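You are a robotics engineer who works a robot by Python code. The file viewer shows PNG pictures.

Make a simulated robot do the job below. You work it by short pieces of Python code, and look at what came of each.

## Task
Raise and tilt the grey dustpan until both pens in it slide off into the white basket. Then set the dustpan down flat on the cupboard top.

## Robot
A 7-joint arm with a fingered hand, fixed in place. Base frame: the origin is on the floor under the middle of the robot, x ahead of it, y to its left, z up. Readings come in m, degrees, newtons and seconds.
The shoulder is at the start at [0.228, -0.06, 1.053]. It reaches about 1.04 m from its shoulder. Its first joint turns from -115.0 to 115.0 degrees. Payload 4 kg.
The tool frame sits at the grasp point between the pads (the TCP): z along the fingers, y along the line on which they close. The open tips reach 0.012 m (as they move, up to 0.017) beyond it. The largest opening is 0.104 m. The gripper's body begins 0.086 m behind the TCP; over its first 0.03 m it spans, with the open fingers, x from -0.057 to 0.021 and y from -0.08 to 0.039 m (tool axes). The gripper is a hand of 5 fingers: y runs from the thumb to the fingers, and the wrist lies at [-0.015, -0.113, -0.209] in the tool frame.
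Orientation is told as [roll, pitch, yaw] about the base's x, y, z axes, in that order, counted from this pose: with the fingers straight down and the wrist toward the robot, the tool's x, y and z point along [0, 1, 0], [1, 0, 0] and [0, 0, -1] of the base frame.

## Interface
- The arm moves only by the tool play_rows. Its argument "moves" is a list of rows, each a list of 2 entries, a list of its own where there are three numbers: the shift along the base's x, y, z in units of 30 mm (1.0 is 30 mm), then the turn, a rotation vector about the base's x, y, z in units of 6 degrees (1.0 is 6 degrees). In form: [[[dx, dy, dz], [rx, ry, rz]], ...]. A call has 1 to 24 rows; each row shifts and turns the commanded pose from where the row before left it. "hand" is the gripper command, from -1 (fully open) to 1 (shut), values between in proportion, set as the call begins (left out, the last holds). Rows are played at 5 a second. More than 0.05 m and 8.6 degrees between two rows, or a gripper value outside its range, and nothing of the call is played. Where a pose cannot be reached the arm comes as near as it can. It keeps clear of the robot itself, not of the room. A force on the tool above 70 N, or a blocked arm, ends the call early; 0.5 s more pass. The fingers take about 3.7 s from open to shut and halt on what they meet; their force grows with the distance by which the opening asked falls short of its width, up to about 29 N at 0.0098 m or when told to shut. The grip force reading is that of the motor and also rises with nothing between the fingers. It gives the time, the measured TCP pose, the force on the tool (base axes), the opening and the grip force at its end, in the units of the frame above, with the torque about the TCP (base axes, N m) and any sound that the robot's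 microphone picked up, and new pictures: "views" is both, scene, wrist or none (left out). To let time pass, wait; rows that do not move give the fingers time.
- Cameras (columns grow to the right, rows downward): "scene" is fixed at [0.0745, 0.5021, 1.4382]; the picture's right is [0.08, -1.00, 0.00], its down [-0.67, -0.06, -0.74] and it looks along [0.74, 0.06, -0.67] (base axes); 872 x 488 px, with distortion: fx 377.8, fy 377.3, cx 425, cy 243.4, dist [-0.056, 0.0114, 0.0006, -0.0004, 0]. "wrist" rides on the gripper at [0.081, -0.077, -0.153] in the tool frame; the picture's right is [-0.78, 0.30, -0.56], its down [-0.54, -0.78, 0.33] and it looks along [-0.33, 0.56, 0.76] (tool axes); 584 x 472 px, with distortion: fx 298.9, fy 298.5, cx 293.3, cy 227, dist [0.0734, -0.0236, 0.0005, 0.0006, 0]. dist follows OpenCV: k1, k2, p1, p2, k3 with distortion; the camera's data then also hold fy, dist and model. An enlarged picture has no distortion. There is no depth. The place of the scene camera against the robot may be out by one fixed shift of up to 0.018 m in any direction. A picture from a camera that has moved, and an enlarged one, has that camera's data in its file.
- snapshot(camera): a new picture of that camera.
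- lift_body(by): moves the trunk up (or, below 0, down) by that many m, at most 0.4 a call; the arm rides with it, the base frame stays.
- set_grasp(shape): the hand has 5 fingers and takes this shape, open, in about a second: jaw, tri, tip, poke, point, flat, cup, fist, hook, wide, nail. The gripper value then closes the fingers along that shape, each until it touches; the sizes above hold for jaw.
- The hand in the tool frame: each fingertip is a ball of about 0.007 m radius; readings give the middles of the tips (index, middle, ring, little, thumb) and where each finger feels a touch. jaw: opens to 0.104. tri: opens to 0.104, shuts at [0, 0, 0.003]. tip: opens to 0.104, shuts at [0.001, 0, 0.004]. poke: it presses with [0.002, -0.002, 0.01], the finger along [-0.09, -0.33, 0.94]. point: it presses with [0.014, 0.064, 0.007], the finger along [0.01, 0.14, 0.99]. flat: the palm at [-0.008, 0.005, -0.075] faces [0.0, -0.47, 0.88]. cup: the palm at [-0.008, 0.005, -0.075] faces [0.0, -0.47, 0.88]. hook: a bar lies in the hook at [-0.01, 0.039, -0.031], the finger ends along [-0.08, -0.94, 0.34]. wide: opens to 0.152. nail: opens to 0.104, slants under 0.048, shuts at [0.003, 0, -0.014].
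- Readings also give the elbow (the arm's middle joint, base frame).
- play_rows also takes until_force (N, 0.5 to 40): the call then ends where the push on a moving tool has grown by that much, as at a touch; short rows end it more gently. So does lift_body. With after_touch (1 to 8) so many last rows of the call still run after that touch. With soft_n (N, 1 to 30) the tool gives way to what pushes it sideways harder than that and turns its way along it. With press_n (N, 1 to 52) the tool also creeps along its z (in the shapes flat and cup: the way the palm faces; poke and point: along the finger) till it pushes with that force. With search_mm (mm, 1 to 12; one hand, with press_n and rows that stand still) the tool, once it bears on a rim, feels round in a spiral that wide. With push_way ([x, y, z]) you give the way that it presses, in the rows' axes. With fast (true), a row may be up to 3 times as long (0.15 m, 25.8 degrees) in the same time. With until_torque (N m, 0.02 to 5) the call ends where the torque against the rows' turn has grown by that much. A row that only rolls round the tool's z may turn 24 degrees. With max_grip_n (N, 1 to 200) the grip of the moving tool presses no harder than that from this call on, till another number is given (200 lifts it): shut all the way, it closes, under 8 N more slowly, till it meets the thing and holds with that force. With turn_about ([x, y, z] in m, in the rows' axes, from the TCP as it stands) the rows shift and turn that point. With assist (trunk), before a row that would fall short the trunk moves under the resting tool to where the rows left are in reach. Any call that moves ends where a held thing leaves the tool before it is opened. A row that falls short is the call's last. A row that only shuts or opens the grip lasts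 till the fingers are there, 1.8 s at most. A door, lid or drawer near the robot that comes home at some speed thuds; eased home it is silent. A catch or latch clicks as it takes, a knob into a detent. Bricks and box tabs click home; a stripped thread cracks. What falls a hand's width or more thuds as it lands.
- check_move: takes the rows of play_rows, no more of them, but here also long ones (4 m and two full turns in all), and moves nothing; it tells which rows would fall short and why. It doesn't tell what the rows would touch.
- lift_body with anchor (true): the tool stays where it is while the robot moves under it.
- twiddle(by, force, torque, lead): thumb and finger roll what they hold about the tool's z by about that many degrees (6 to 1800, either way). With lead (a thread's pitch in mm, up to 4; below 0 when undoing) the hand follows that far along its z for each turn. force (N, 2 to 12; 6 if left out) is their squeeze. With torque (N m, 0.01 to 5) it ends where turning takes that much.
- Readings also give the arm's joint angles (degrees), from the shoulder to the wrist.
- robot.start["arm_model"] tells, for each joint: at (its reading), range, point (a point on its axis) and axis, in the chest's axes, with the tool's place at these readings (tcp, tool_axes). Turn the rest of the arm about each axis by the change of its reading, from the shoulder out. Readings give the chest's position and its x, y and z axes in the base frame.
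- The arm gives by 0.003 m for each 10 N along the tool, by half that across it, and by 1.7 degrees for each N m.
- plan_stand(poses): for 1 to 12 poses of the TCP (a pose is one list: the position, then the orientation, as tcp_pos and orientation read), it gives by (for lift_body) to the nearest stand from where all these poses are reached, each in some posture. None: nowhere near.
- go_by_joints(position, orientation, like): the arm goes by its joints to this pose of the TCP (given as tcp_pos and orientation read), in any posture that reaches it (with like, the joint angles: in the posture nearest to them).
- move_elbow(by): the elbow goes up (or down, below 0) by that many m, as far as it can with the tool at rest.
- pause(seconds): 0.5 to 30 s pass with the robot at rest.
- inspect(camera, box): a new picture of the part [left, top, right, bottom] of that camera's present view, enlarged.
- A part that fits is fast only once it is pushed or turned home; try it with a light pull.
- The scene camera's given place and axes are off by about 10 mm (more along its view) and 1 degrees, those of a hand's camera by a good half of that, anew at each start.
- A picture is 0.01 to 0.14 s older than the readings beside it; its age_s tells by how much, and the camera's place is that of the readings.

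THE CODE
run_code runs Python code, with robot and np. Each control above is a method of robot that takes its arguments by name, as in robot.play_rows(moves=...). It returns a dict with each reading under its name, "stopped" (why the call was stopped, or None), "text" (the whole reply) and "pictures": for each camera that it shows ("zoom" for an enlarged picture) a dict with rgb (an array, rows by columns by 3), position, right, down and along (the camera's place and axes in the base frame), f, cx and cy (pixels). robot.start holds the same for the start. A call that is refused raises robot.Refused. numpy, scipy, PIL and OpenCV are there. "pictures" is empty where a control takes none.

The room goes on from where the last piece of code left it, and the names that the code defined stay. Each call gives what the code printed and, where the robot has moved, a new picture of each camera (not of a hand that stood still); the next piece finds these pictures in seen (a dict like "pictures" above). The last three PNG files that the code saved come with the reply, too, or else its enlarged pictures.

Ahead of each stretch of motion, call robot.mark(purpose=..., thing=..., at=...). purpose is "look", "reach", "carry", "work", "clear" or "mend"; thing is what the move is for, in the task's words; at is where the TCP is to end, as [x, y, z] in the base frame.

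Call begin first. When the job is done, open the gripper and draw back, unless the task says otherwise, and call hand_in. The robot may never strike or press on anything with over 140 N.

Request:
begin()

```text
The code runs in /workdir/runs/start0.
clock: 0.0
tcp_pos: [0.4715, 0.2477, 1.219]
orientation: [0.1, 0.0, 0.0]
ft_force: [-0.6, -0.5, 0.2]
wrist_torque: [0.01, -0.01, 0.03]
opening: 0.1037
grip_force: 0.0
shape: jaw
fingertips: [[0.0053, 0.0575, 0.003], [-0.0098, 0.0588, 0.004], [-0.0283, 0.0587, 0.0004], [-0.0422, 0.057, -0.0193], [-0.0001, -0.0589, 0.0022]]
joint angles: [-38.6, -14.1, 22.1, 115.9, -30.6, 61.3, 72.2]
elbow: [0.1661, -0.0905, 1.4755]
trunk travel left (down, up): [-0.588, 0.322]
chest position: [0.2296, 0.0006, 1.0524]
chest axes: [[1.0, 0.0004, -0.0006], [-0.0004, 1.0, -0.0001], [0.0006, 0.0001, 1.0]]
at 0 s; pictures: scene, wrist
```

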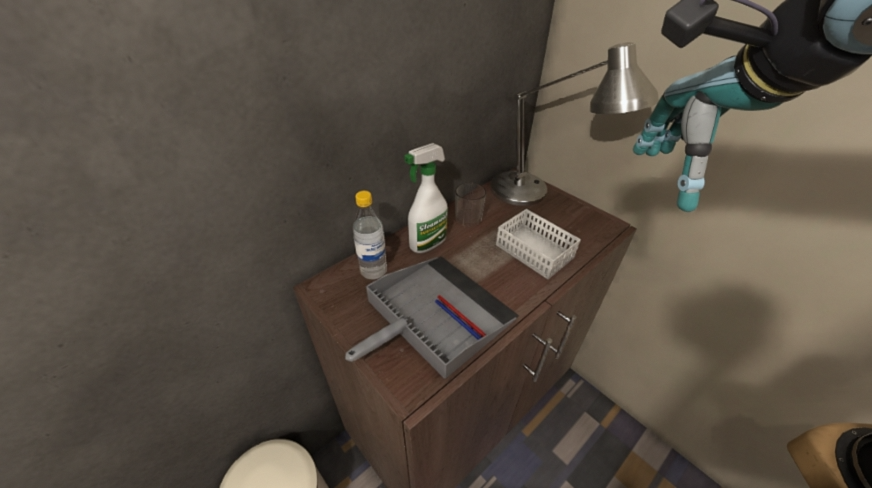

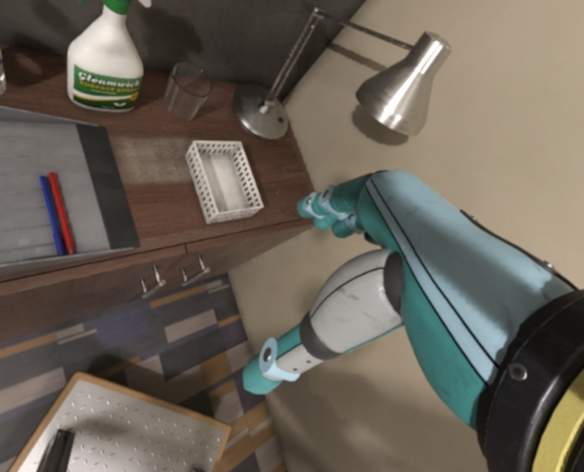

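```python
import pprint
for k,v in robot.start.items():
    if k!='pictures': print(k, v)
for c,p in robot.start['pictures'].items():
    print(c,{k:(v if k!='rgb' else v.shape) for k,v in p.items()})
z1=robot.inspect(camera='scene',box=[330,230,540,390])
z2=robot.inspect(camera='scene',box=[460,170,650,300])
z3=robot.inspect(camera='wrist',box=[0,60,320,300])
for z in (z1,z2,z3):
    print({k:(v if k!='rgb' else v.shape) for k,v in z['pictures']['zoom'].items()})
```

```text
stopped None
text clock: 0.0
tcp_pos: [0.4715, 0.2477, 1.219]
orientation: [0.1, 0.0, 0.0]
ft_force: [-0.6, -0.5, 0.2]
wrist_torque: [0.01, -0.01, 0.03]
opening: 0.1037
grip_force: 0.0
shape: jaw
fingertips: [[0.0053, 0.0575, 0.003], [-0.0098, 0.0588, 0.004], [-0.0283, 0.0587, 0.0004], [-0.0422, 0.057, -0.0193], [-0.0001, -0.0589, 0.0022]]
joint angles: [-38.6, -14.1, 22.1, 115.9, -30.6, 61.3, 72.2]
elbow: [0.1661, -0.0905, 1.4755]
trunk travel left (down, up): [-0.588, 0.322]
chest position: [0.2296, 0.0006, 1.0524]
chest axes: [[1.0, 0.0004, -0.0006], [-0.0004, 1.0, -0.0001], [0.0006, 0.0001, 1.0]]
clock 0.0
tcp_pos [0.4715, 0.2477, 1.219]
orientation [0.1, 0.0, 0.0]
ft_force [-0.6, -0.5, 0.2]
wrist_torque [0.01, -0.01, 0.03]
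opening 0.1037
grip_force 0.0
shape jaw
fingertips [[0.0053, 0.0575, 0.003], [-0.0098, 0.0588, 0.004], [-0.0283, 0.0587, 0.0004], [-0.0422, 0.057, -0.0193], [-0.0001, -0.0589, 0.0022]]
joint angles [-38.6, -14.1, 22.1, 115.9, -30.6, 61.3, 72.2]
elbow [0.1661, -0.0905, 1.4755]
trunk travel left (down, up) [-0.588, 0.322]
chest position [0.2296, 0.0006, 1.0524]
chest axes [[1.0, 0.0004, -0.0006], [-0.0004, 1.0, -0.0001], [0.0006, 0.0001, 1.0]]
arm_model {'at': [-38.62, -14.09, 22.14, 115.94, -30.58, 61.34, 72.18], 'range': [[-112.0, 112.0], [-18.0, 155.0], [-147.0, 147.0], [2.0, 147.0], [-164.0, 164.0], [-115.0, 115.0], [-172.0, 172.0]], 'point': [[-0.0006, -0.06, -0.0995], [-0.0006, -0.0601, 0.0005], [-0.0249, -0.0794, 0.1239], [-0.0628, -0.0902, 0.4207], [-0.001, 0.0198, 0.433], [0.1276, 0.2334, 0.3765], [0.1697, 0.2335, 0.3206]], 'axis': [[0.0006, 0.0001, -1.0], [-0.6242, 0.7813, -0.0003], [-0.1907, -0.152, 0.9698], [-0.8637, 0.4954, -0.0922], [0.5029, 0.8356, -0.2211], [-0.7601, 0.3057, -0.5734], [0.6023, 0.0003, -0.7983]], 'slides': [False, False, False, False, False, False, False], 'tcp': [0.2412, 0.2485, 0.1673], 'tool_axes': [[-0.0004, 1.0, 0.0001], [1.0, 0.0004, 0.0006], [0.0006, 0.0001, -1.0]]}
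scene {'position': array([0.0745, 0.5021, 1.4382]), 'right': array([ 0.0835, -0.9965,  0.    ]), 'down': array([-0.6653, -0.0558, -0.7445]), 'along': array([ 0.7419,  0.0622, -0.6676]), 'f': 377.8, 'cx': 425.0, 'cy': 243.4, 'fy': 377.3, 'dist': array([-0.056 ,  0.0114,  0.0006, -0.0004,  0.    ]), 'model': 'radial', 'age_s': 0.034, 'rgb': (488, 872, 3)}
wrist {'position': array([0.3937, 0.3304, 1.3698]), 'right': array([ 0.2973, -0.776 ,  0.5563]), 'down': array([-0.7773, -0.535 , -0.331 ]), 'along': array([ 0.5545, -0.334 , -0.7622]), 'f': 298.9, 'cx': 293.3, 'cy': 227.0, 'fy': 298.5, 'dist': array([ 0.0734, -0.0236,  0.0005,  0.0006,  0.    ]), 'model': 'radial', 'age_s': 0.046, 'rgb': (472, 584, 3)}
{'position': array([0.0745, 0.5021, 1.4382]), 'right': array([ 0.0835, -0.9965,  0.    ]), 'down': array([-0.6653, -0.0558, -0.7445]), 'along': array([ 0.7419,  0.0622, -0.6676]), 'f': 1135.4, 'cx': 405.0, 'cy': 40.4, 'age_s': 0.034, 'rgb': (487, 872, 3)}
{'position': array([0.0745, 0.5021, 1.4382]), 'right': array([ 0.0835, -0.9965,  0.    ]), 'down': array([-0.6653, -0.0558, -0.7445]), 'along': array([ 0.7419,  0.0622, -0.6676]), 'f': 1384.4, 'cx': -49.8, 'cy': 275.4, 'age_s': 0.034, 'rgb': (487, 872, 3)}
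{'position': array([0.3937, 0.3304, 1.3698]), 'right': array([ 0.2973, -0.776 ,  0.5563]), 'down': array([-0.7773, -0.535 , -0.331 ]), 'along': array([ 0.5545, -0.334 , -0.7622]), 'f': 568.3, 'cx': 533.4, 'cy': 324.1, 'age_s': 0.046, 'rgb': (475, 584, 3)}
at 0 s; pictures: 002_zoom.png, 003_zoom.png, 004_zoom.png
```

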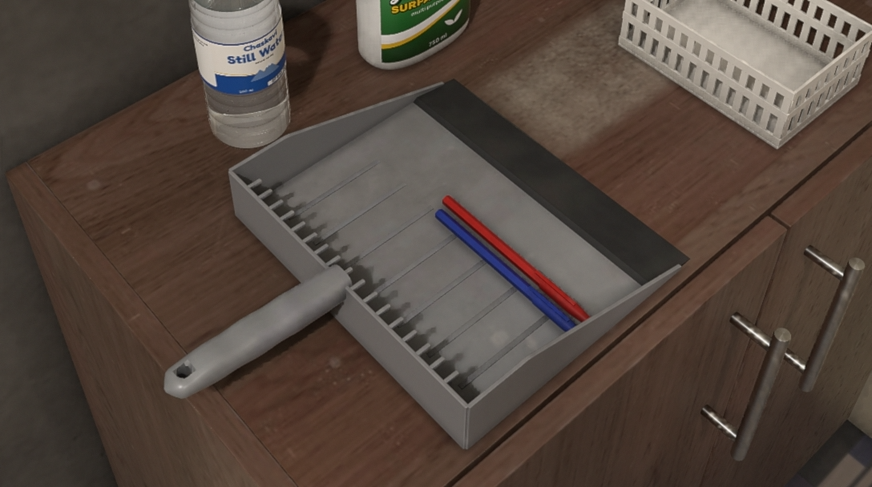

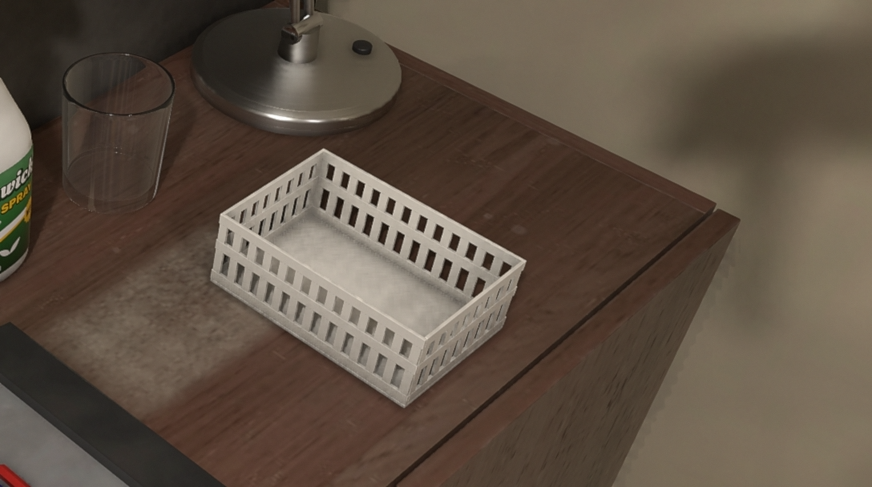

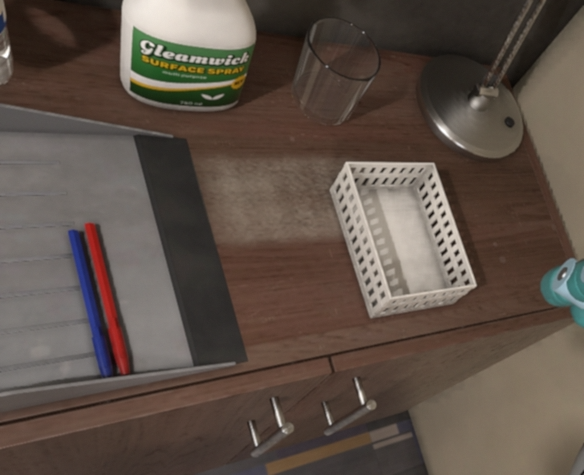

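```python
import cv2
from PIL import Image, ImageDraw
from scipy.spatial.transform import Rotation as Rot
def ray(p,uv):
    u,v=uv
    if 'dist' in p:
        K=np.array([[p['f'],0,p['cx']],[0,p.get('fy',p['f']),p['cy']],[0,0,1]])
        x,y=cv2.undistortPoints(np.array([[[u,v]]],float),K,np.array(p['dist']))[0,0]
    else:
        x=(u-p['cx'])/p['f']; y=(v-p['cy'])/p['f']
    d=x*np.array(p['right'])+y*np.array(p['down'])+np.array(p['along'])
    return np.array(p['position']),d/np.linalg.norm(d)
def tri(*obs):
    A=np.zeros((3,3));b=np.zeros(3);rs=[ray(p,uv) for p,uv in obs]
    for o,d in rs:
        M=np.eye(3)-np.outer(d,d);A+=M;b+=M@o
    X=np.linalg.solve(A,b)
    return X,[np.linalg.norm(np.cross(X-o,d)) for o,d in rs]
def onz(p,uv,z):
    o,d=ray(p,uv);return o+d*(z-o[2])/d[2]
def proj(p,X):
    X=np.atleast_2d(X)-p['position']
    c=np.stack([X@p['right'],X@p['down'],X@p['along']],1)
    if 'dist' in p:
        K=np.array([[p['f'],0,p['cx']],[0,p.get('fy',p['f']),p['cy']],[0,0,1]])
        return cv2.projectPoints(c,np.zeros(3),np.zeros(3),K,np.array(p['dist']))[0][:,0]
    return np.stack([c[:,0]/c[:,2]*p['f']+p['cx'],c[:,1]/c[:,2]*p['f']+p['cy']],1)
Z1,Z2,Z3=[z['pictures']['zoom'] for z in (z1,z2,z3)]
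np.set_printoptions(precision=4,suppress=True)
for n,a,b in [('A',(Z2,(221,214)),(347,162)),('B',(Z2,(324,150)),(435,163)),('C',(Z2,(525,261)),(476,286)),('D',(Z2,(423,340)),(388,299)),
 ("D'",(Z2,(405,406)),(371,318)),("A'",(Z2,(211,280)),(331,189)),('lipfar',(Z1,(455,80)),(187,138)),('lipnear',(Z1,(689,260)),(247,361)),
 ('lipfar_in',(Z1,(414,100)),(135,136)),('red',(Z1,(446,200)),(90,224)),('blue',(Z1,(439,213)),(74,231)),('doorgap',(Z1,(771,215)),(330,357))]:
    print(n,*tri(a,(Z3,b)))
z4=robot.inspect(camera='scene',box=[335,300,455,380]);Z4=z4['pictures']['zoom']
z5=robot.inspect(camera='scene',box=[410,275,530,350]);Z5=z5['pictures']['zoom']
z6=robot.inspect(camera='wrist',box=[0,150,160,280]);Z6=z6['pictures']['zoom']
```

```text
A [0.8216 0.3774 0.8352] [np.float64(0.0013635192935616944), np.float64(0.001363519293561614)]
B [0.9008 0.2982 0.8354] [np.float64(0.0018548458069990467), np.float64(0.0018548458069988663)]
C [0.7698 0.1888 0.8518] [np.float64(0.0016763105880471464), np.float64(0.0016763105880471185)]
D [0.6946 0.2657 0.8486] [np.float64(0.000940908089942628), np.float64(0.000940908089942511)]
D' [0.6972 0.2633 0.7876] [np.float64(0.0005032893304889876), np.float64(0.0005032893304890296)]
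A' [0.8206 0.3776 0.776 ] [np.float64(0.00041817077292894236), np.float64(0.0004181707729287501)]
lipfar [0.7715 0.5189 0.7704] [np.float64(0.001423568790106853), np.float64(0.0014235687901067143)]
lipnear [0.5898 0.3421 0.7793] [np.float64(0.0007987635536477722), np.float64(0.0007987635536478284)]
lipfar_in [0.7365 0.5503 0.7773] [np.float64(0.00014504140551456732), np.float64(0.00014504140551429746)]
red [0.631  0.5188 0.7799] [np.float64(0.0013488836419200227), np.float64(0.0013488836419200455)]
blue [0.6176 0.5232 0.7803] [np.float64(0.0013069286274347699), np.float64(0.0013069286274348625)]
doorgap [0.6359 0.2774 0.7799] [np.float64(0.0006330329735742012), np.float64(0.0006330329735742227)]
at 0 s; pictures: 005_zoom.png, 006_zoom.png, 007_zoom.png
```

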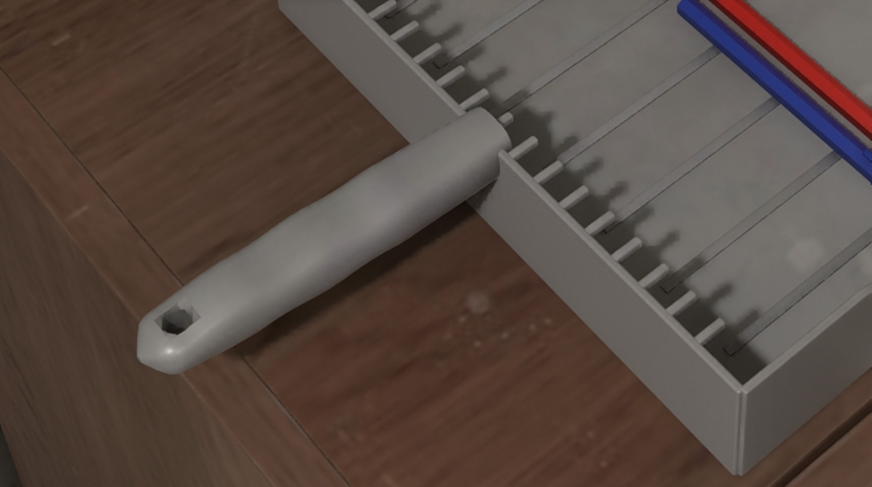

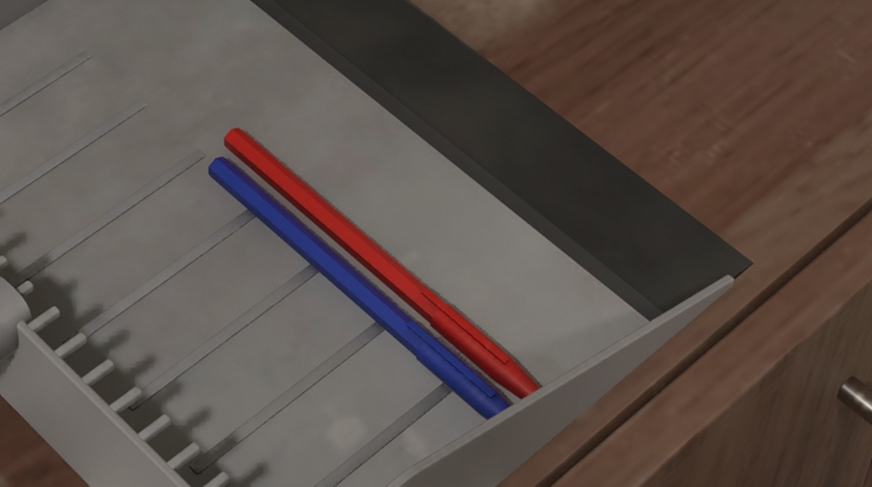

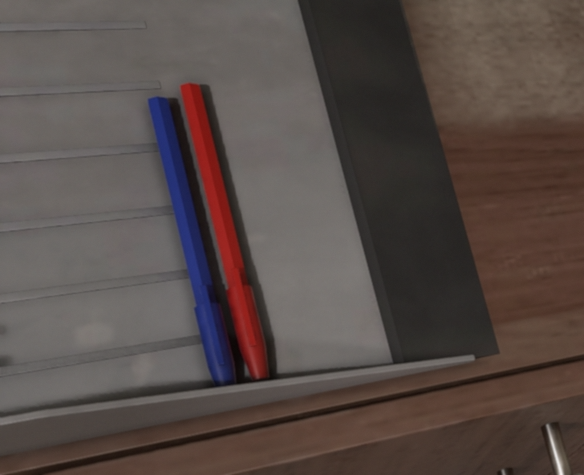

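```python
z7=robot.inspect(camera='scene',box=[590,50,830,225]);Z7=z7['pictures']['zoom']
z8=robot.inspect(camera='wrist',box=[220,150,480,410]);Z8=z8['pictures']['zoom']
z9=robot.inspect(camera='scene',box=[270,120,670,488]);Z9=z9['pictures']['zoom']
for Z in (Z7,Z8,Z9): print(Z['f'],Z['cx'],Z['cy'],Z['rgb'].shape)
```

```text
978.6 -339.7 535.7 (487, 872, 3)
556.4 190.5 142.5 (475, 584, 3)
481.3 374.7 162.0 (487, 872, 3)
at 0 s; pictures: 008_zoom.png, 009_zoom.png, 010_zoom.png
```

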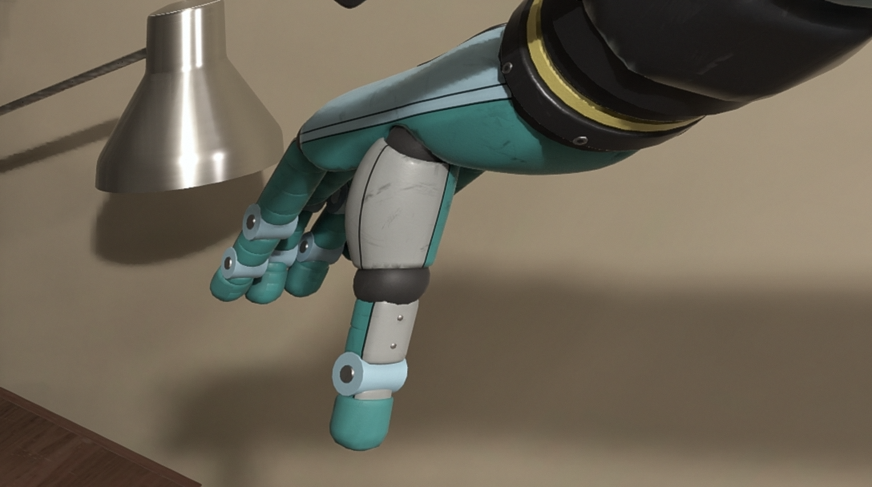

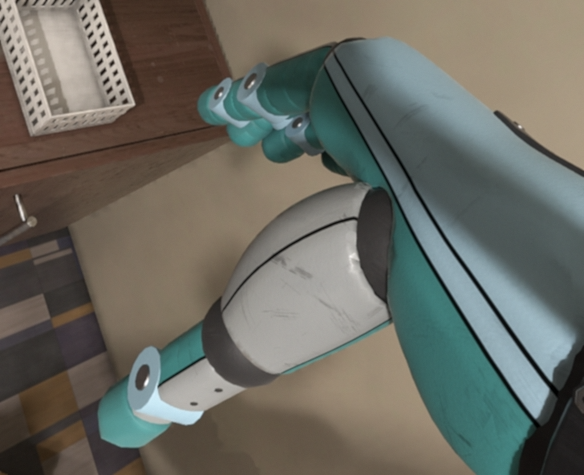

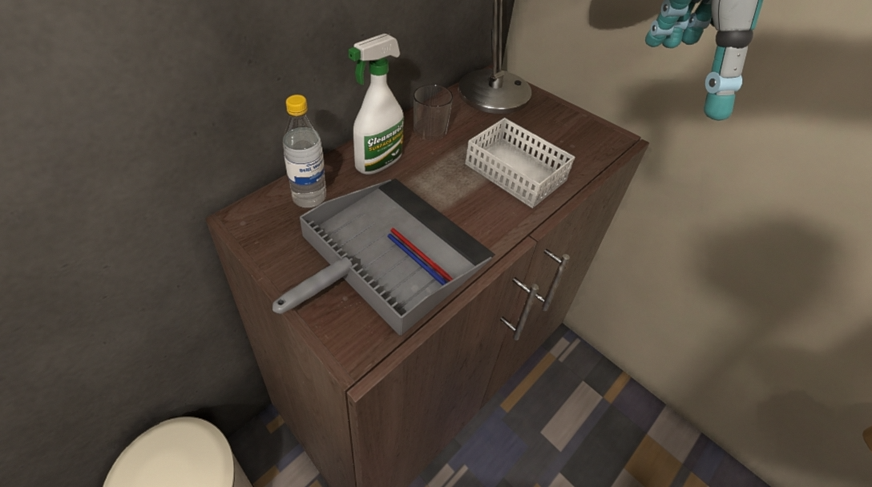

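```python
from scipy.optimize import least_squares
R0=np.array([[0,1,0],[1,0,0],[0,0,-1.]]).T
def Rtool(o): return Rot.from_euler('xyz',o,degrees=True).as_matrix()@R0
def ori(R): return Rot.from_matrix(R@R0.T).as_euler('xyz',degrees=True)
def corr(p,d):
    # d: shift (camera axes) and rotation (camera axes)
    M=np.stack([p['right'],p['down'],p['along']],1)
    U,_,Vt=np.linalg.svd(M);M=U@Vt
    q=dict(p);q['position']=p['position']+M@d[:3]
    M2=M@Rot.from_rotvec(d[3:6]).as_matrix()
    q['right'],q['down'],q['along']=M2.T
    return q
S=robot.start
T0=np.array(S['tcp_pos']);RT0=Rtool(S['orientation'])
tips=T0+np.array(S['fingertips'])@RT0.T
print(proj(Z7,tips));print(proj(Z8,tips))
names=['zt','bx','by','byaw','bL','bW','bH','px','py','pyaw','pW','pD','pWb','pH','cx','cy','cyaw','cL','cD']
x0=np.array([0.78,0.797,0.282,np.radians(-48),0.17,0.11,0.06,0.68,0.43,np.radians(-46),0.25,0.2,0.24,0.05,0.36,0.54,np.radians(-46),0.78,0.35])
def fr(x,y,yaw,z):
    f=np.array([np.cos(yaw),np.sin(yaw),0]);l=np.array([-f[1],f[0],0]);o=np.array([x,y,z])
    return lambda a,b,c=0:o+a*f+b*l+np.array([0,0,c])
def model(v):
    m=dict(zip(names,v));B=fr(m['bx'],m['by'],m['byaw'],m['zt']);P=fr(m['px'],m['py'],m['pyaw'],m['zt']);C=fr(m['cx'],m['cy'],m['cyaw'],m['zt'])
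    L,W,H=m['bL']/2,m['bW']/2,m['bH']
    return dict(A=B(-W,L,H),B=B(W,L,H),C=B(W,-L,H),D=B(-W,-L,H),A0=B(-W,L),D0=B(-W,-L),C0=B(W,-L),
      lf=P(0,m['pW']/2,0.001),ln=P(0,-m['pW']/2,0.001),bf=P(-m['pD'],m['pWb']/2,m['pH']),bn=P(-m['pD'],-m['pWb']/2,m['pH']),bf0=P(-m['pD'],m['pWb']/2),bn0=P(-m['pD'],-m['pWb']/2),
      c1=C(0,0),c2=C(m['cL'],0),c3=C(0,m['cD']))
obs=[('s',Z2,'A',(221,214)),('s',Z2,'B',(324,149)),('s',Z2,'C',(526,261)),('s',Z2,'D',(423,341)),('s',Z2,'D0',(405,407)),('s',Z2,'A0',(210,280)),('s',Z2,'C0',(504,326)),
('w',Z3,'A',(346,162)),('w',Z3,'B',(435,163)),('w',Z3,'C',(477,286)),('w',Z3,'D',(388,299)),('w',Z3,'D0',(371,318)),('w',Z3,'A0',(330,189)),
('s',Z1,'lf',(455,80)),('s',Z1,'ln',(689,260)),('w',Z3,'lf',(187,138)),('w',Z3,'ln',(247,361)),
('s',Z1,'bf',(229,170)),('s',Z1,'bf0',(236,215)),('s',Z1,'bn',(468,407)),('s',Z1,'bn0',(467,449)),
('s',Z9,'c1',(345,391)),('s',Z2,'c2',(717,205)),('s',Z1,'c3',(6,173))]
free=[[('s',Z5,(232,134)),('w',Z6,(190,85))],[('s',Z5,(217,164)),('w',Z6,(158,99))],[('s',Z5,(203,153)),('w',Z6,(160,85))],[('s',Z5,(146,105)),('w',Z6,(146,25))],[('s',Z1,(414,100)),('w',Z3,(135,136))],
 [('s',Z2,(362,46)),('w',Z3,(510,122))]]
known=[('s',Z7,tips[0],(227,286),5),('s',Z7,tips[1],(263,289),5),('s',Z7,tips[2],(301,281),5),('s',Z7,tips[4],(359,427),6),('w',Z8,tips[0],(211,106),5),('w',Z8,tips[4],(120,420),7)]
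def res(v):
    d={'s':v[:6],'w':v[6:12]};M=model(v[12:]);r=[]
    for c,Z,n,uv in obs: r+=list((proj(corr(Z,d[c]),M[n])[0]-uv)/1.2)
    for ob in free:
        oo=[(corr(Z,d[c]),uv) for c,Z,uv in ob];X,_=tri(*oo)
        for p,uv in oo:r+=list((proj(p,X)[0]-uv)/2)
    for c,Z,X,uv,s in known:r+=list((proj(corr(Z,d[c]),X)[0]-uv)/s)
    r+=list(v[:3]/0.010)+list(v[3:6]/np.radians(.7))+list(v[6:9]/0.004)+list(v[9:12]/np.radians(.4))
    return np.array(r)
sol=least_squares(res,np.r_[np.zeros(12),x0]);v=sol.x
sd=np.sqrt(np.diag(np.linalg.inv(sol.jac.T@sol.jac)))
print(v[:12],sd[:12]);print({n:(round(a,4),round(b,4)) for n,a,b in zip(names,v[12:].tolist(),sd[12:].tolist())});print(sol.fun.round(1))
```

```text
[[256.1066 279.4956]
 [286.7097 281.4242]
 [330.1619 276.199 ]
 [382.5525 239.8432]
 [380.7696 418.3524]]
[[228.0773 109.6972]
 [255.5449 128.9987]
 [294.3818 150.6655]
 [354.3452 156.9011]
 [135.6865 431.0286]]
[ 0.0113 -0.008   0.004   0.0027  0.0009  0.0206  0.0048  0.0012 -0.0041
  0.0002  0.0052 -0.001 ] [0.0051 0.0027 0.0067 0.0038 0.0055 0.005  0.0016 0.0018 0.0027 0.0049
 0.0053 0.0054]
{'zt': (0.7972, 0.0123), 'bx': (0.7904, 0.0105), 'by': (0.2748, 0.0032), 'byaw': (-0.7923, 0.007), 'bL': (0.1601, 0.0037), 'bW': (0.1102, 0.0026), 'bH': (0.058, 0.0015), 'px': (0.671, 0.008), 'py': (0.422, 0.0033), 'pyaw': (-0.7894, 0.0063), 'pW': (0.2419, 0.0056), 'pD': (0.2143, 0.0049), 'pWb': (0.2444, 0.0057), 'pH': (0.0487, 0.0018), 'cx': (0.3509, 0.0033), 'cy': (0.5587, 0.0059), 'cyaw': (-0.7885, 0.0062), 'cL': (0.7939, 0.0178), 'cD': (0.4033, 0.0097)}
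[-0.9  0.8  0.1  0.   0.3 -0.1  0.5  0.1 -0.9  0.1  0.3 -0.3 -0.4  0.4
  0.1 -0.2 -0.1  0.2  0.3 -0.1  1.4 -0.1 -0.4 -0.1  0.5  0.2 -0.5 -0.5
  0.5 -1.3 -0.9  0.7 -0.3  0.3  0.2 -0.2  0.9 -0.4  0.   0.2 -0.6  0.7
 -0.   0.1 -0.  -0.   0.1 -0.   0.1  0.1 -0.1 -0.1  0.1  0.1 -0.  -0.1
  0.2  0.2 -0.1 -0.2 -0.2 -0.2  0.1  0.2  0.4  0.4 -0.2 -0.5  0.1  0.1
 -0.  -0.1  0.7 -0.2 -0.3 -0.5  0.8 -0.1 -0.6 -0.1  0.3  0.3 -0.4 -0.1
  1.1 -0.8  0.4  0.2  0.1  1.7  1.2  0.3 -1.   0.   0.7 -0.1]
at 0 s; pictures: none, as the robot has not moved
```

```python
ds,dw=v[:6],v[6:12];m=dict(zip(names,v[12:]))
def frame(m):
    f=np.array([np.cos(m['pyaw']),np.sin(m['pyaw']),0]);l=np.array([-f[1],f[0],0]);o=np.array([m['px'],m['py'],m['zt']]);return o,f,l
o,f,l=frame(m);up=np.array([0,0,1.])
def loc(X):return np.array([(X-o)@f,(X-o)@l,X[2]-o[2]])
def onpl(p,uv,X,n):
    a,d=ray(p,uv);return a+d*((X-a)@n)/(d@n)
for n,uv in [('hole top',(177,315)),('end',(150,355)),('root top',(497,120)),('root mid',(487,145)),('mid',(320,245)),('mid2',(230,305))]:
    X=onpl(corr(Z4,ds),uv,o,l);print(n,X,loc(X))
for n,Z,d,uv,h in [('red end',Z6,dw,(190,85),.006),('red cap',Z6,dw,(260,380),.006),('blue end',Z6,dw,(158,99),.006),('blue cap',Z6,dw,(226,385),.006),
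   ('glass',Z2,ds,(111,182),0),('glass front',Z2,ds,(112,213),0),('lamp',Z2,ds,(297,72),0.01),('lampfront',Z2,ds,(300,136),0.0),('spray l',Z1,ds,(372,64),0),('spray r',Z1,ds,(466,34),0),('spray m',Z1,ds,(425,62),0),('water front',Z1,ds,(253,148),0)]:
    X=onz(corr(Z,d),uv,m['zt']+h);print(n,X,loc(X))
for k,X in model(v[12:]).items():print(k,X,loc(X))
sc,wr=S['pictures']['scene'],S['pictures']['wrist']
for n,a,b in [('lamp head top',(622,46),(436,40)),('lamp shade',(623,103),(390,110)),('glass top',(470,191),(192,80)),('spray neck',(428,172),(118,5))]:
    X,e=tri((corr(sc,ds),a),(corr(wr,dw),b));print(n,X,loc(X),e)
```

```text
hole top [0.4406 0.6543 0.8586] [-0.3272  0.      0.0615]
end [0.4329 0.6621 0.8489] [-0.3382  0.      0.0518]
root top [0.5244 0.5698 0.8467] [-0.2082 -0.      0.0496]
root mid [0.5211 0.5731 0.8377] [-0.2129 -0.      0.0405]
mid [0.4754 0.6192 0.8455] [-0.2778 -0.      0.0483]
mid2 [0.4523 0.6425 0.8465] [-0.3106 -0.      0.0494]
red end [0.6246 0.5089 0.8032] [-0.0944  0.0282  0.006 ]
red cap [0.524  0.4089 0.8032] [-0.0943 -0.1136  0.006 ]
blue end [0.6114 0.5134 0.8032] [-0.1069  0.0221  0.006 ]
blue cap [0.516  0.4177 0.8032] [-0.1062 -0.1131  0.006 ]
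glass [0.9156 0.4371 0.7972] [0.1615 0.1843 0.    ]
glass front [0.8786 0.437  0.7972] [0.1355 0.1579 0.    ]
lamp [1.057  0.2837 0.8072] [0.37   0.1766 0.01  ]
lampfront [0.9817 0.2886 0.7972] [0.3135 0.1266 0.    ]
spray l [0.7727 0.5764 0.7972] [-0.038   0.1809  0.    ]
spray r [0.8146 0.4993 0.7972] [0.0462 0.1564 0.    ]
spray m [0.7775 0.5324 0.7972] [-0.0034  0.1534  0.    ]
water front [0.6729 0.6596 0.7972] [-0.1674  0.1687  0.    ]
A [0.8087 0.3703 0.8551] [0.1337 0.0614 0.058 ]
B [0.8861 0.2918 0.8551] [0.2439 0.0611 0.058 ]
C [0.7721 0.1794 0.8551] [ 0.2434 -0.0991  0.058 ]
D [0.6947 0.2578 0.8551] [ 0.1332 -0.0988  0.058 ]
A0 [0.8087 0.3703 0.7972] [0.1337 0.0614 0.    ]
D0 [0.6947 0.2578 0.7972] [ 0.1332 -0.0988  0.    ]
C0 [0.7721 0.1794 0.7972] [ 0.2434 -0.0991  0.    ]
lf [0.7569 0.5071 0.7982] [-0.      0.1209  0.001 ]
ln [0.5852 0.3368 0.7982] [ 0.     -0.1209  0.001 ]
bf [0.6069 0.6601 0.8459] [-0.2143  0.1222  0.0487]
bn [0.4334 0.488  0.8459] [-0.2143 -0.1222  0.0487]
bf0 [0.6069 0.6601 0.7972] [-0.2143  0.1222  0.    ]
bn0 [0.4334 0.488  0.7972] [-0.2143 -0.1222  0.    ]
c1 [0.3509 0.5587 0.7972] [-0.3225 -0.131   0.    ]
c2 [ 0.9105 -0.0044  0.7972] [ 0.4713 -0.1302  0.    ]
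c3 [0.6369 0.843  0.7972] [-0.3229  0.2723  0.    ]
lamp head top [0.8771 0.1735 1.2514] [ 0.3215 -0.0287  0.4542] [np.float64(0.0015409570622922793), np.float64(0.001540957062292499)]
lamp shade [0.8972 0.1279 1.1347] [ 0.368  -0.0465  0.3375] [np.float64(0.0013547724860454836), np.float64(0.001354772486045582)]
glass top [0.9095 0.4386 0.8887] [0.1561 0.181  0.0916] [np.float64(0.0018902236985902225), np.float64(0.0018902236985902752)]
spray neck [0.8132 0.5416 1.0016] [0.0152 0.1852 0.2044] [np.float64(0.000589762489440789), np.float64(0.000589762489440695)]
at 0 s; pictures: none, as the robot has not moved
```

```python
def Rg(phi,slope=5):
    s=np.radians(slope);p=np.radians(phi)
    x=-f*np.cos(s)+up*np.sin(s);n=up*np.cos(s)+f*np.sin(s)
    y=l*np.cos(p)-n*np.sin(p);return np.stack([x,y,np.cross(x,y)],1)
def W(a,b,c):return o+a*f+b*l+c*up
def rows_of(P):
    return [[((b[0]-a[0])/0.03).tolist(),(Rot.from_matrix(b[1]@a[1].T).as_rotvec(degrees=True)/6).tolist()] for a,b in zip(P[:-1],P[1:])]
def panpose(G,ref,tgt,yaw,tilt,roll=0):
    Rr=(Rot.from_rotvec(up*np.radians(yaw))*Rot.from_rotvec(l*np.radians(tilt))*Rot.from_rotvec(f*np.radians(roll))).as_matrix()
    return (tgt+Rr@(G[0]-ref),Rr@G[1])
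for phi in (0,25,40):
    G=(W(-0.275,0,0.045),Rg(phi));ref=W(0,-0.045,0);tg=W(0.165,-0.023,0.07)
    P=[(T0,RT0),(G[0]-0.08*G[1][:,2],G[1]),G,(G[0]+0.08*up,G[1])]+[panpose(G,ref,tg,20,t) for t in (0,20,35,50)]
    print(phi,[(p.round(3).tolist(),ori(R).round(0).tolist()) for p,R in P[2:]])
    print(robot.check_move(moves=rows_of(P))['text'])
print(Z4['f'])
z10=robot.inspect(camera='scene',box=[340,310,420,365]);Z10=z10['pictures']['zoom']
```

```text
0 [([0.477, 0.617, 0.842], [5.0, 0.0, 45.0]), ([0.477, 0.617, 0.922], [5.0, 0.0, 45.0]), ([0.541, 0.447, 0.912], [5.0, 0.0, 65.0]), ([0.57, 0.433, 1.004], [25.0, 0.0, 65.0]), ([0.61, 0.414, 1.062], [40.0, 0.0, 65.0]), ([0.661, 0.39, 1.107], [55.0, 0.0, 65.0])]
every row is in reach
fingertips at the last pose, as now bent (base frame): [[0.68, 0.446, 1.11], [0.688, 0.443, 1.096], [0.7, 0.437, 1.084], [0.721, 0.425, 1.083], [0.634, 0.338, 1.106]]
25 [([0.477, 0.617, 0.842], [6.0, 25.0, 47.0]), ([0.477, 0.617, 0.922], [6.0, 25.0, 47.0]), ([0.541, 0.447, 0.912], [6.0, 25.0, 67.0]), ([0.57, 0.433, 1.004], [27.0, 23.0, 76.0]), ([0.61, 0.414, 1.062], [43.0, 19.0, 81.0]), ([0.661, 0.39, 1.107], [58.0, 14.0, 86.0])]
every row is in reach
fingertips at the last pose, as now bent (base frame): [[0.659, 0.448, 1.097], [0.667, 0.445, 1.082], [0.679, 0.441, 1.07], [0.703, 0.437, 1.068], [0.654, 0.334, 1.12]]
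40 [([0.477, 0.617, 0.842], [7.0, 40.0, 49.0]), ([0.477, 0.617, 0.922], [7.0, 40.0, 49.0]), ([0.541, 0.447, 0.912], [7.0, 40.0, 69.0]), ([0.57, 0.433, 1.004], [31.0, 36.0, 84.0]), ([0.61, 0.414, 1.062], [48.0, 29.0, 93.0]), ([0.661, 0.39, 1.107], [62.0, 22.0, 99.0])]
every row is in reach
fingertips at the last pose, as now bent (base frame): [[0.646, 0.445, 1.089], [0.654, 0.441, 1.075], [0.666, 0.438, 1.062], [0.69, 0.439, 1.059], [0.667, 0.336, 1.128]]
2264.6
at 0 s; pictures: scene, wrist, 014_zoom.png
```

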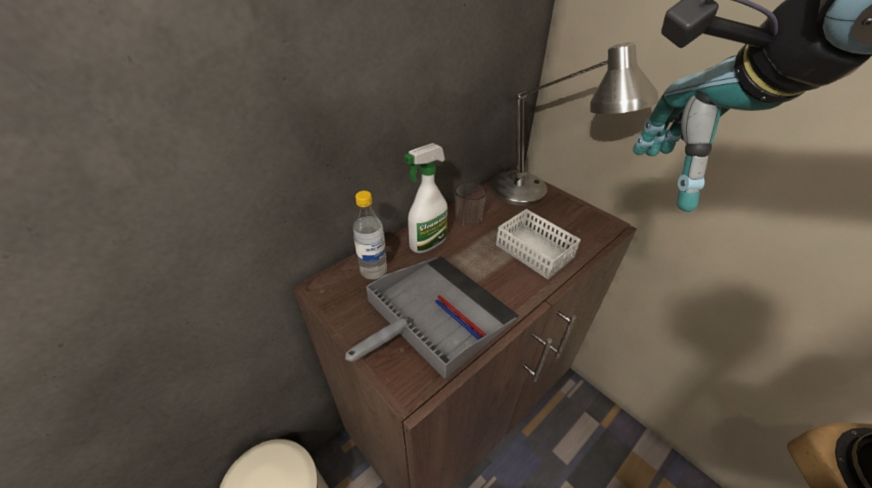

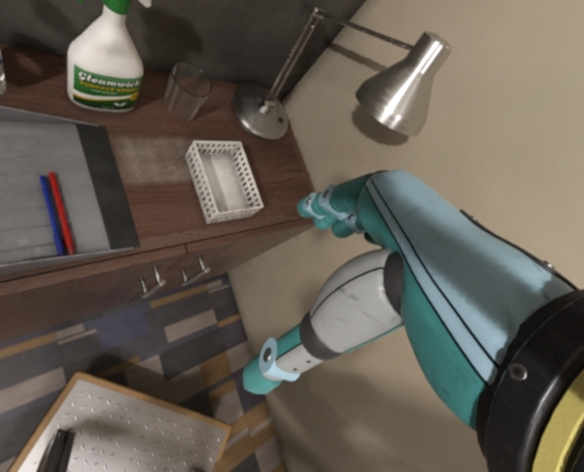

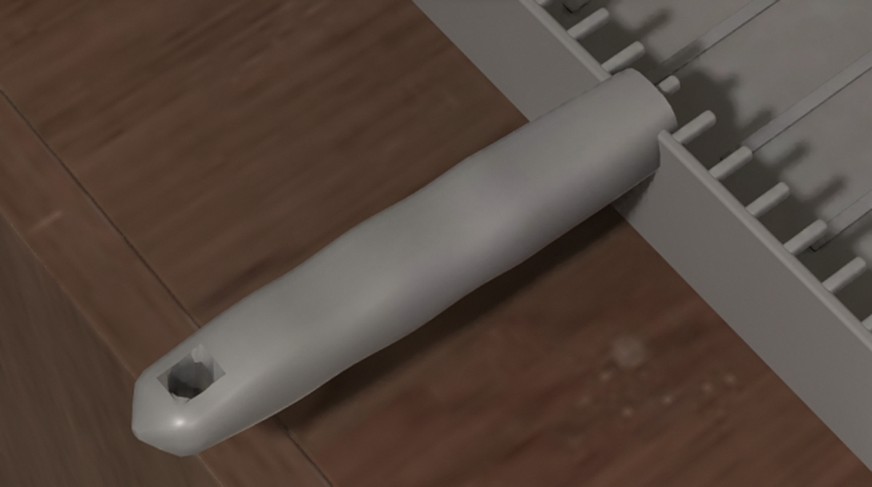

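```python
def ease(n):
    t=np.linspace(0,1,n+1);return 0.35*t+0.65*(3*t**2-2*t**3)
def slerp(Ra,Rb,s):return Rot.from_rotvec(Rot.from_matrix(Rb@Ra.T).as_rotvec()*s).as_matrix()@Ra
def bez(pts,s):
    pts=[np.array(p,float) for p in pts]
    while len(pts)>1:pts=[a*(1-s)+b*s for a,b in zip(pts[:-1],pts[1:])]
    return pts[0]
def cur(r):return (np.array(r['tcp_pos']),Rtool(r['orientation']))
G=(W(-0.275,0,0.045),Rg(35))
P1=G[0]-0.05*G[1][:,2]+0.07*up
P=[(bez([T0,P1+np.array([0,-0.10,0.14]),P1],s),slerp(RT0,G[1],s)) for s in ease(18)]
rows=rows_of(P)
print(max(np.linalg.norm(r[0]) for r in rows)*.03,max(np.linalg.norm(r[1]) for r in rows)*6)
robot.mark(purpose='reach',thing='grey dustpan',at=G[0].tolist())
r1=robot.play_rows(moves=rows,hand=-0.15,views='both');print(r1['text'])
```

```text
0.03646574636108387 4.23345346433679
clock: 5.0
tcp_pos: [0.4997, 0.6367, 0.955]
orientation: [6.0, 35.0, 48.1]
ft_force: [0.7, 0.6, 0.7]
wrist_torque: [-0.02, -0.02, -0.01]
opening: 0.0598
grip_force: 0.1
shape: jaw
fingertips: [[0.0064, 0.0368, 0.0037], [-0.0111, 0.0368, 0.0041], [-0.0272, 0.0374, 0.0008], [-0.0435, 0.0385, -0.0122], [0.0003, -0.037, 0.0022]]
joint angles: [-53.4, 62.1, 35.1, 44.6, -28.0, 75.6, 32.5]
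elbow: [0.4397, 0.2671, 1.2229]
joints allow a turn about the tool's z of: [30.0, -70.0]
trunk travel left (down, up): [-0.588, 0.322]
chest position: [0.2288, 0.0016, 1.0513]
chest axes: [[1.0, 0.0, -0.0009], [0.0, 1.0, -0.001], [0.0009, 0.001, 1.0]]
at 5 s; pictures: scene, wrist
```

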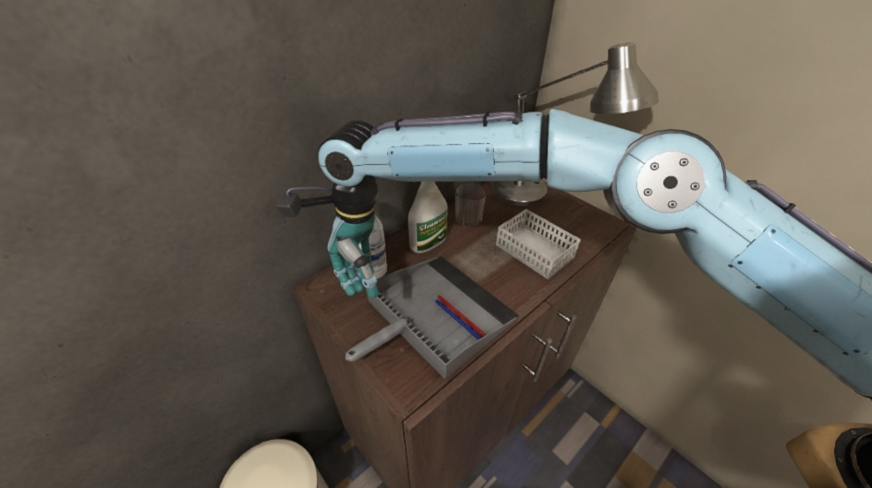

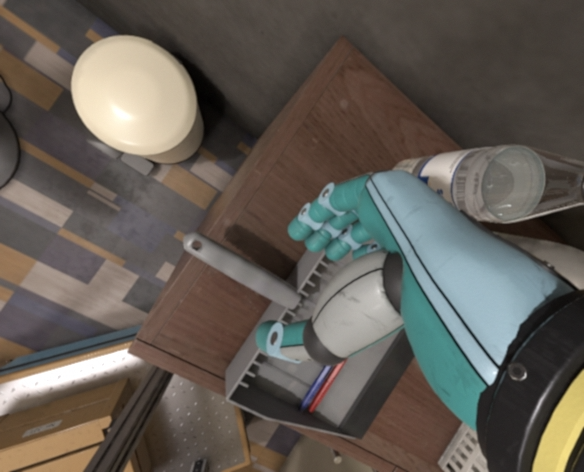

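```python
Y1=robot.inspect(camera='wrist',box=[170,200,330,330])['pictures']['zoom']
Y2=robot.inspect(camera='wrist',box=[120,280,380,460])['pictures']['zoom']
Y3=robot.inspect(camera='scene',box=[300,225,440,305])['pictures']['zoom']
T1,RT1=cur(r1);tips1=T1+np.array(r1['fingertips'])@RT1.T
print(proj(corr(Y1,dw),tips1));print(proj(corr(Y2,dw),tips1));print(proj(corr(Y3,ds),tips1))
M=model(v[12:])
for k in ('bn','bn0','ln','c1'):print(k,proj(corr(Y2,dw),M[k]))
print(proj(corr(r1['pictures']['wrist'],dw),M['c3']),proj(corr(r1['pictures']['wrist'],dw),M['D0']))
```

```text
[[443.9012 114.1466]
 [512.1159 162.1255]
 [584.0788 196.5478]
 [689.9557 216.1853]
 [338.7103 508.6038]]
[[384.4176 -59.5109]
 [426.8121 -29.6926]
 [471.5361  -8.2997]
 [537.3371   3.9048]
 [319.0429 185.6389]]
[[316.948  414.5832]
 [368.2361 389.4523]
 [408.905  355.8115]
 [436.9344 293.6844]
 [444.1025 417.6964]]
bn [[237.7713 328.3623]]
bn0 [[236.7308 263.3441]]
ln [[545.7575 414.3255]]
c1 [[ 31.5566 182.8816]]
[[345.3752  29.1371]] [[443.9572 468.4688]]
at 5 s; pictures: 018_zoom.png, 019_zoom.png, 020_zoom.png
```

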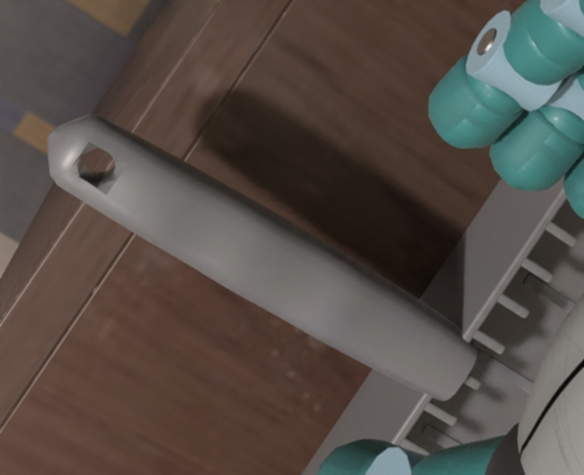

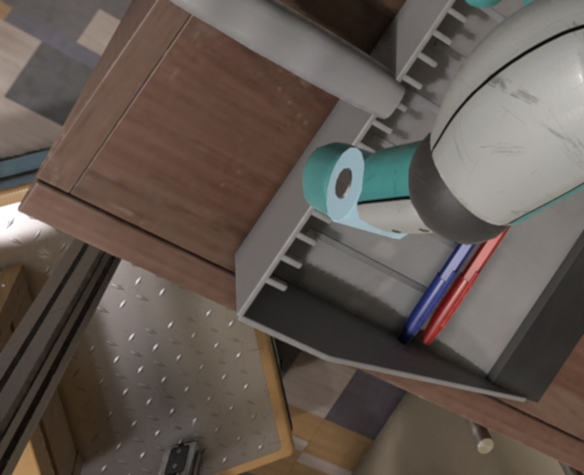

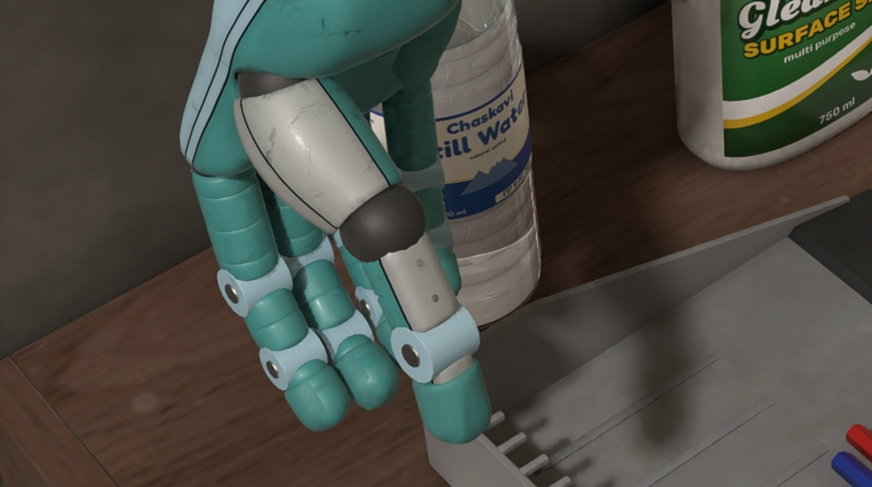

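```python
w1=r1['pictures']['wrist']
obs+=[('w',Y2,'bn',(238,319)),('w',Y2,'bn0',(235,257)),('w',Y2,'ln',(540,402)),('w',Y2,'c1',(35,180)),('w',w1,'c3',(343,33))]
free+=[[('s',Z10,(191,372)),('w',Y1,(98,168))],[('s',Z10,(659,131)),('w',Y1,(429,395))]]
known+=[('s',Y3,tips1[0],(319,405),6),('s',Y3,tips1[1],(371,382),6),('s',Y3,tips1[4],(456,412),7),('w',Y1,tips1[0],(463,113),9),('w',Y1,tips1[1],(526,157),9),('w',Y2,tips1[4],(328,178),8)]
sol=least_squares(res,v);v=sol.x
sd=np.sqrt(np.diag(np.linalg.inv(sol.jac.T@sol.jac)))
print(v[:12],sd[:12]);print({n:(round(a,4),round(b,4)) for n,a,b in zip(names,v[12:].tolist(),sd[12:].tolist())});print(sol.fun.round(1))
ds,dw=v[:6],v[6:12];m=dict(zip(names,v[12:]));o,f,l=frame(m)
for ob in free[-2:]:
    X,e=tri(*[(corr(Z,{'s':ds,'w':dw}[c]),uv) for c,Z,uv in ob]);print(X,loc(X),e)
# handle axis: intersection of two silhouette mid-planes
def plane(p,a,b):
    c,d1=ray(p,a);_,d2=ray(p,b);n=np.cross(d1,d2);n/=np.linalg.norm(n);return c,n
pw=[plane(corr(Y1,dw),(140,139),(400,287)),plane(corr(Y1,dw),(110,220),(370,367))]
ps=[plane(corr(Z10,ds),(270,285),(520,128)),plane(corr(Z10,ds),(330,383),(600,213))]
for ff in (-0.30,-0.275,-0.25,-0.225):
    A=[];b=[];ws=[]
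    for pl in (pw,ps):
        n=pl[0][1]+pl[1][1];A.append(n);b.append(n@pl[0][0])
    A.append(f);b.append(f@o+ff);X=np.linalg.solve(A,b)
    print(loc(X),X,[abs((X-pl[0][0])@pl[0][1])*2 for pl in (pw,ps)])
for n,Z,d,uv,h in [('red end',Z6,dw,(190,85),.007),('red cap',Y2,dw,(426,343),.007),('blue end',Z6,dw,(158,99),.007),('blue cap',Y2,dw,(404,341),.007)]:
    X=onz(corr(Z,d),uv,m['zt']+h);print(n,X,loc(X))
for k,X in model(v[12:]).items():print(k,X,loc(X))
```

```text
[ 0.0091 -0.0069  0.0022  0.0015  0.0034  0.018   0.0015 -0.0004 -0.0089
 -0.0051  0.0126 -0.0034] [0.0029 0.002  0.0013 0.0028 0.0043 0.0022 0.001  0.0011 0.0015 0.0034
 0.003  0.0026]
{'zt': (0.7947, 0.0022), 'bx': (0.7909, 0.0029), 'by': (0.2735, 0.0017), 'byaw': (-0.7905, 0.0047), 'bL': (0.1607, 0.0009), 'bW': (0.1111, 0.0009), 'bH': (0.0582, 0.0007), 'px': (0.6703, 0.002), 'py': (0.4215, 0.0014), 'pyaw': (-0.7885, 0.0038), 'pW': (0.2417, 0.0013), 'pD': (0.2152, 0.0011), 'pWb': (0.2451, 0.0014), 'pH': (0.0488, 0.0009), 'cx': (0.3488, 0.0009), 'cy': (0.5575, 0.001), 'cyaw': (-0.7865, 0.0036), 'cL': (0.7984, 0.0042), 'cD': (0.4042, 0.002)}
[-0.7  0.7  0.3 -0.1  0.5 -0.   0.7  0.4 -1.   0.3  0.2 -0.4 -0.5  0.3
  0.1 -0.1 -0.3  0.2 -0.  -0.4  1.6 -0.2 -0.5 -0.5  0.2 -0.  -0.4 -0.3
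 -0.1 -1.3 -1.   1.  -0.  -0.3  0.  -0.2  0.6 -0.5  0.2  0.7 -0.7  1.
  0.7  0.3 -0.1 -0.1  0.3  0.1 -0.1  0.3  1.  -0.6 -0.2  1.1 -0.2 -0.3
  0.3 -0.1 -0.  -0.   0.   0.  -0.1 -0.1  0.1  0.1  0.1  0.1 -0.  -0.1
 -0.3 -0.3  0.2  0.4  0.4  0.4 -0.2 -0.4  0.2  0.2 -0.  -0.2  0.7 -0.3
 -0.4 -0.4 -0.   0.   0.   0.   0.8 -0.3 -0.3 -0.6  0.8 -0.2 -0.7 -0.4
  1.   0.7  0.8 -0.9  0.   0.2 -0.1 -0.1 -1.3 -0.4 -1.1  0.4 -0.8  0.7
  0.   0.4  0.9 -0.7  0.2  0.1  0.3  1.5  0.4 -0.1 -2.2 -0.7  1.8 -0.5]
[0.4384 0.654  0.857 ] [-0.3284 -0.0006  0.0623] [np.float64(0.00028891043984711904), np.float64(0.0002889104398471977)]
[0.511  0.5677 0.8451] [-0.216  -0.01    0.0504] [np.float64(2.2537701953817824e-05), np.float64(2.2537701953856787e-05)]
[-0.3    -0.0013  0.0513] [0.4579 0.6334 0.846 ] [np.float64(0.021957661306154917), np.float64(0.023648010515673733)]
[-0.275  -0.0011  0.049 ] [0.4757 0.6158 0.8437] [np.float64(0.022559142031484507), np.float64(0.024093209942357422)]
[-0.25   -0.0009  0.0466] [0.4934 0.5982 0.8413] [np.float64(0.0231606227568141), np.float64(0.02453840936904111)]
[-0.225  -0.0007  0.0443] [0.5112 0.5806 0.839 ] [np.float64(0.023762103482143738), np.float64(0.02498360879572503)]
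red end [0.6232 0.5088 0.8017] [-0.0951  0.0281  0.007 ]
red cap [0.5216 0.4072 0.8017] [-0.0947 -0.1156  0.007 ]
blue end [0.61   0.5134 0.8017] [-0.1077  0.0219  0.007 ]
blue cap [0.5096 0.413  0.8017] [-0.1072 -0.12    0.007 ]
A [0.809  0.3696 0.8529] [0.1346 0.0617 0.0582]
B [0.8871 0.2906 0.8529] [0.2457 0.0615 0.0582]
C [0.7729 0.1775 0.8529] [ 0.2454 -0.0993  0.0582]
D [0.6947 0.2565 0.8529] [ 0.1343 -0.099   0.0582]
A0 [0.809  0.3696 0.7947] [0.1346 0.0617 0.    ]
D0 [0.6947 0.2565 0.7947] [ 0.1343 -0.099   0.    ]
C0 [0.7729 0.1775 0.7947] [ 0.2454 -0.0993  0.    ]
lf [0.756  0.5067 0.7957] [-0.      0.1209  0.001 ]
ln [0.5846 0.3364 0.7957] [-0.     -0.1209  0.001 ]
bf [0.6056 0.6606 0.8435] [-0.2152  0.1225  0.0488]
bn [0.4317 0.4878 0.8435] [-0.2152 -0.1225  0.0488]
bf0 [0.6056 0.6606 0.7947] [-0.2152  0.1225  0.    ]
bn0 [0.4317 0.4878 0.7947] [-0.2152 -0.1225  0.    ]
c1 [0.3488 0.5575 0.7947] [-0.323  -0.1322  0.    ]
c2 [ 0.9127 -0.0076  0.7947] [ 0.4753 -0.1306  0.    ]
c3 [0.6349 0.843  0.7947] [-0.3239  0.272   0.    ]
at 5 s; pictures: none, as the robot has not moved
```

```python
RG=Rg(35,5.3);G=(W(-0.275,-0.001,0.049)+0.002*RG[:,2],RG)
P=[(bez([T1,G[0]-0.05*RG[:,2],G[0]],s),slerp(RT1,RG,s)) for s in ease(9)]
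robot.mark(purpose='reach',thing='grey dustpan',at=G[0].tolist())
r2=robot.play_rows(moves=rows_of(P),views='both');print(r2['text'],G[0])
Y4=robot.inspect(camera='scene',box=[320,280,460,375])['pictures']['zoom']
Y5=robot.inspect(camera='wrist',box=[150,180,400,390])['pictures']['zoom']
```

```text
clock: 7.1
tcp_pos: [0.4759, 0.6151, 0.8407]
orientation: [6.4, 34.8, 48.8]
ft_force: [0.3, 1.3, 0.7]
wrist_torque: [0.03, -0.03, -0.01]
opening: 0.0598
grip_force: 0.2
shape: jaw
fingertips: [[0.0064, 0.0368, 0.0037], [-0.0111, 0.0368, 0.0041], [-0.0272, 0.0374, 0.0008], [-0.0435, 0.0385, -0.0122], [0.0004, -0.0374, 0.0031]]
joint angles: [-50.5, 63.5, 34.5, 61.7, -31.2, 59.0, 37.7]
elbow: [0.4598, 0.2604, 1.2125]
joints allow a turn about the tool's z of: [50.0, -90.0]
trunk travel left (down, up): [-0.588, 0.322]
chest position: [0.2287, 0.0015, 1.0516]
chest axes: [[1.0, 0.0, -0.0009], [0.0, 1.0, -0.001], [0.0009, 0.001, 1.0]] [0.4748 0.6152 0.8421]
at 7 s; pictures: scene, wrist, 022_zoom.png, 023_zoom.png
```

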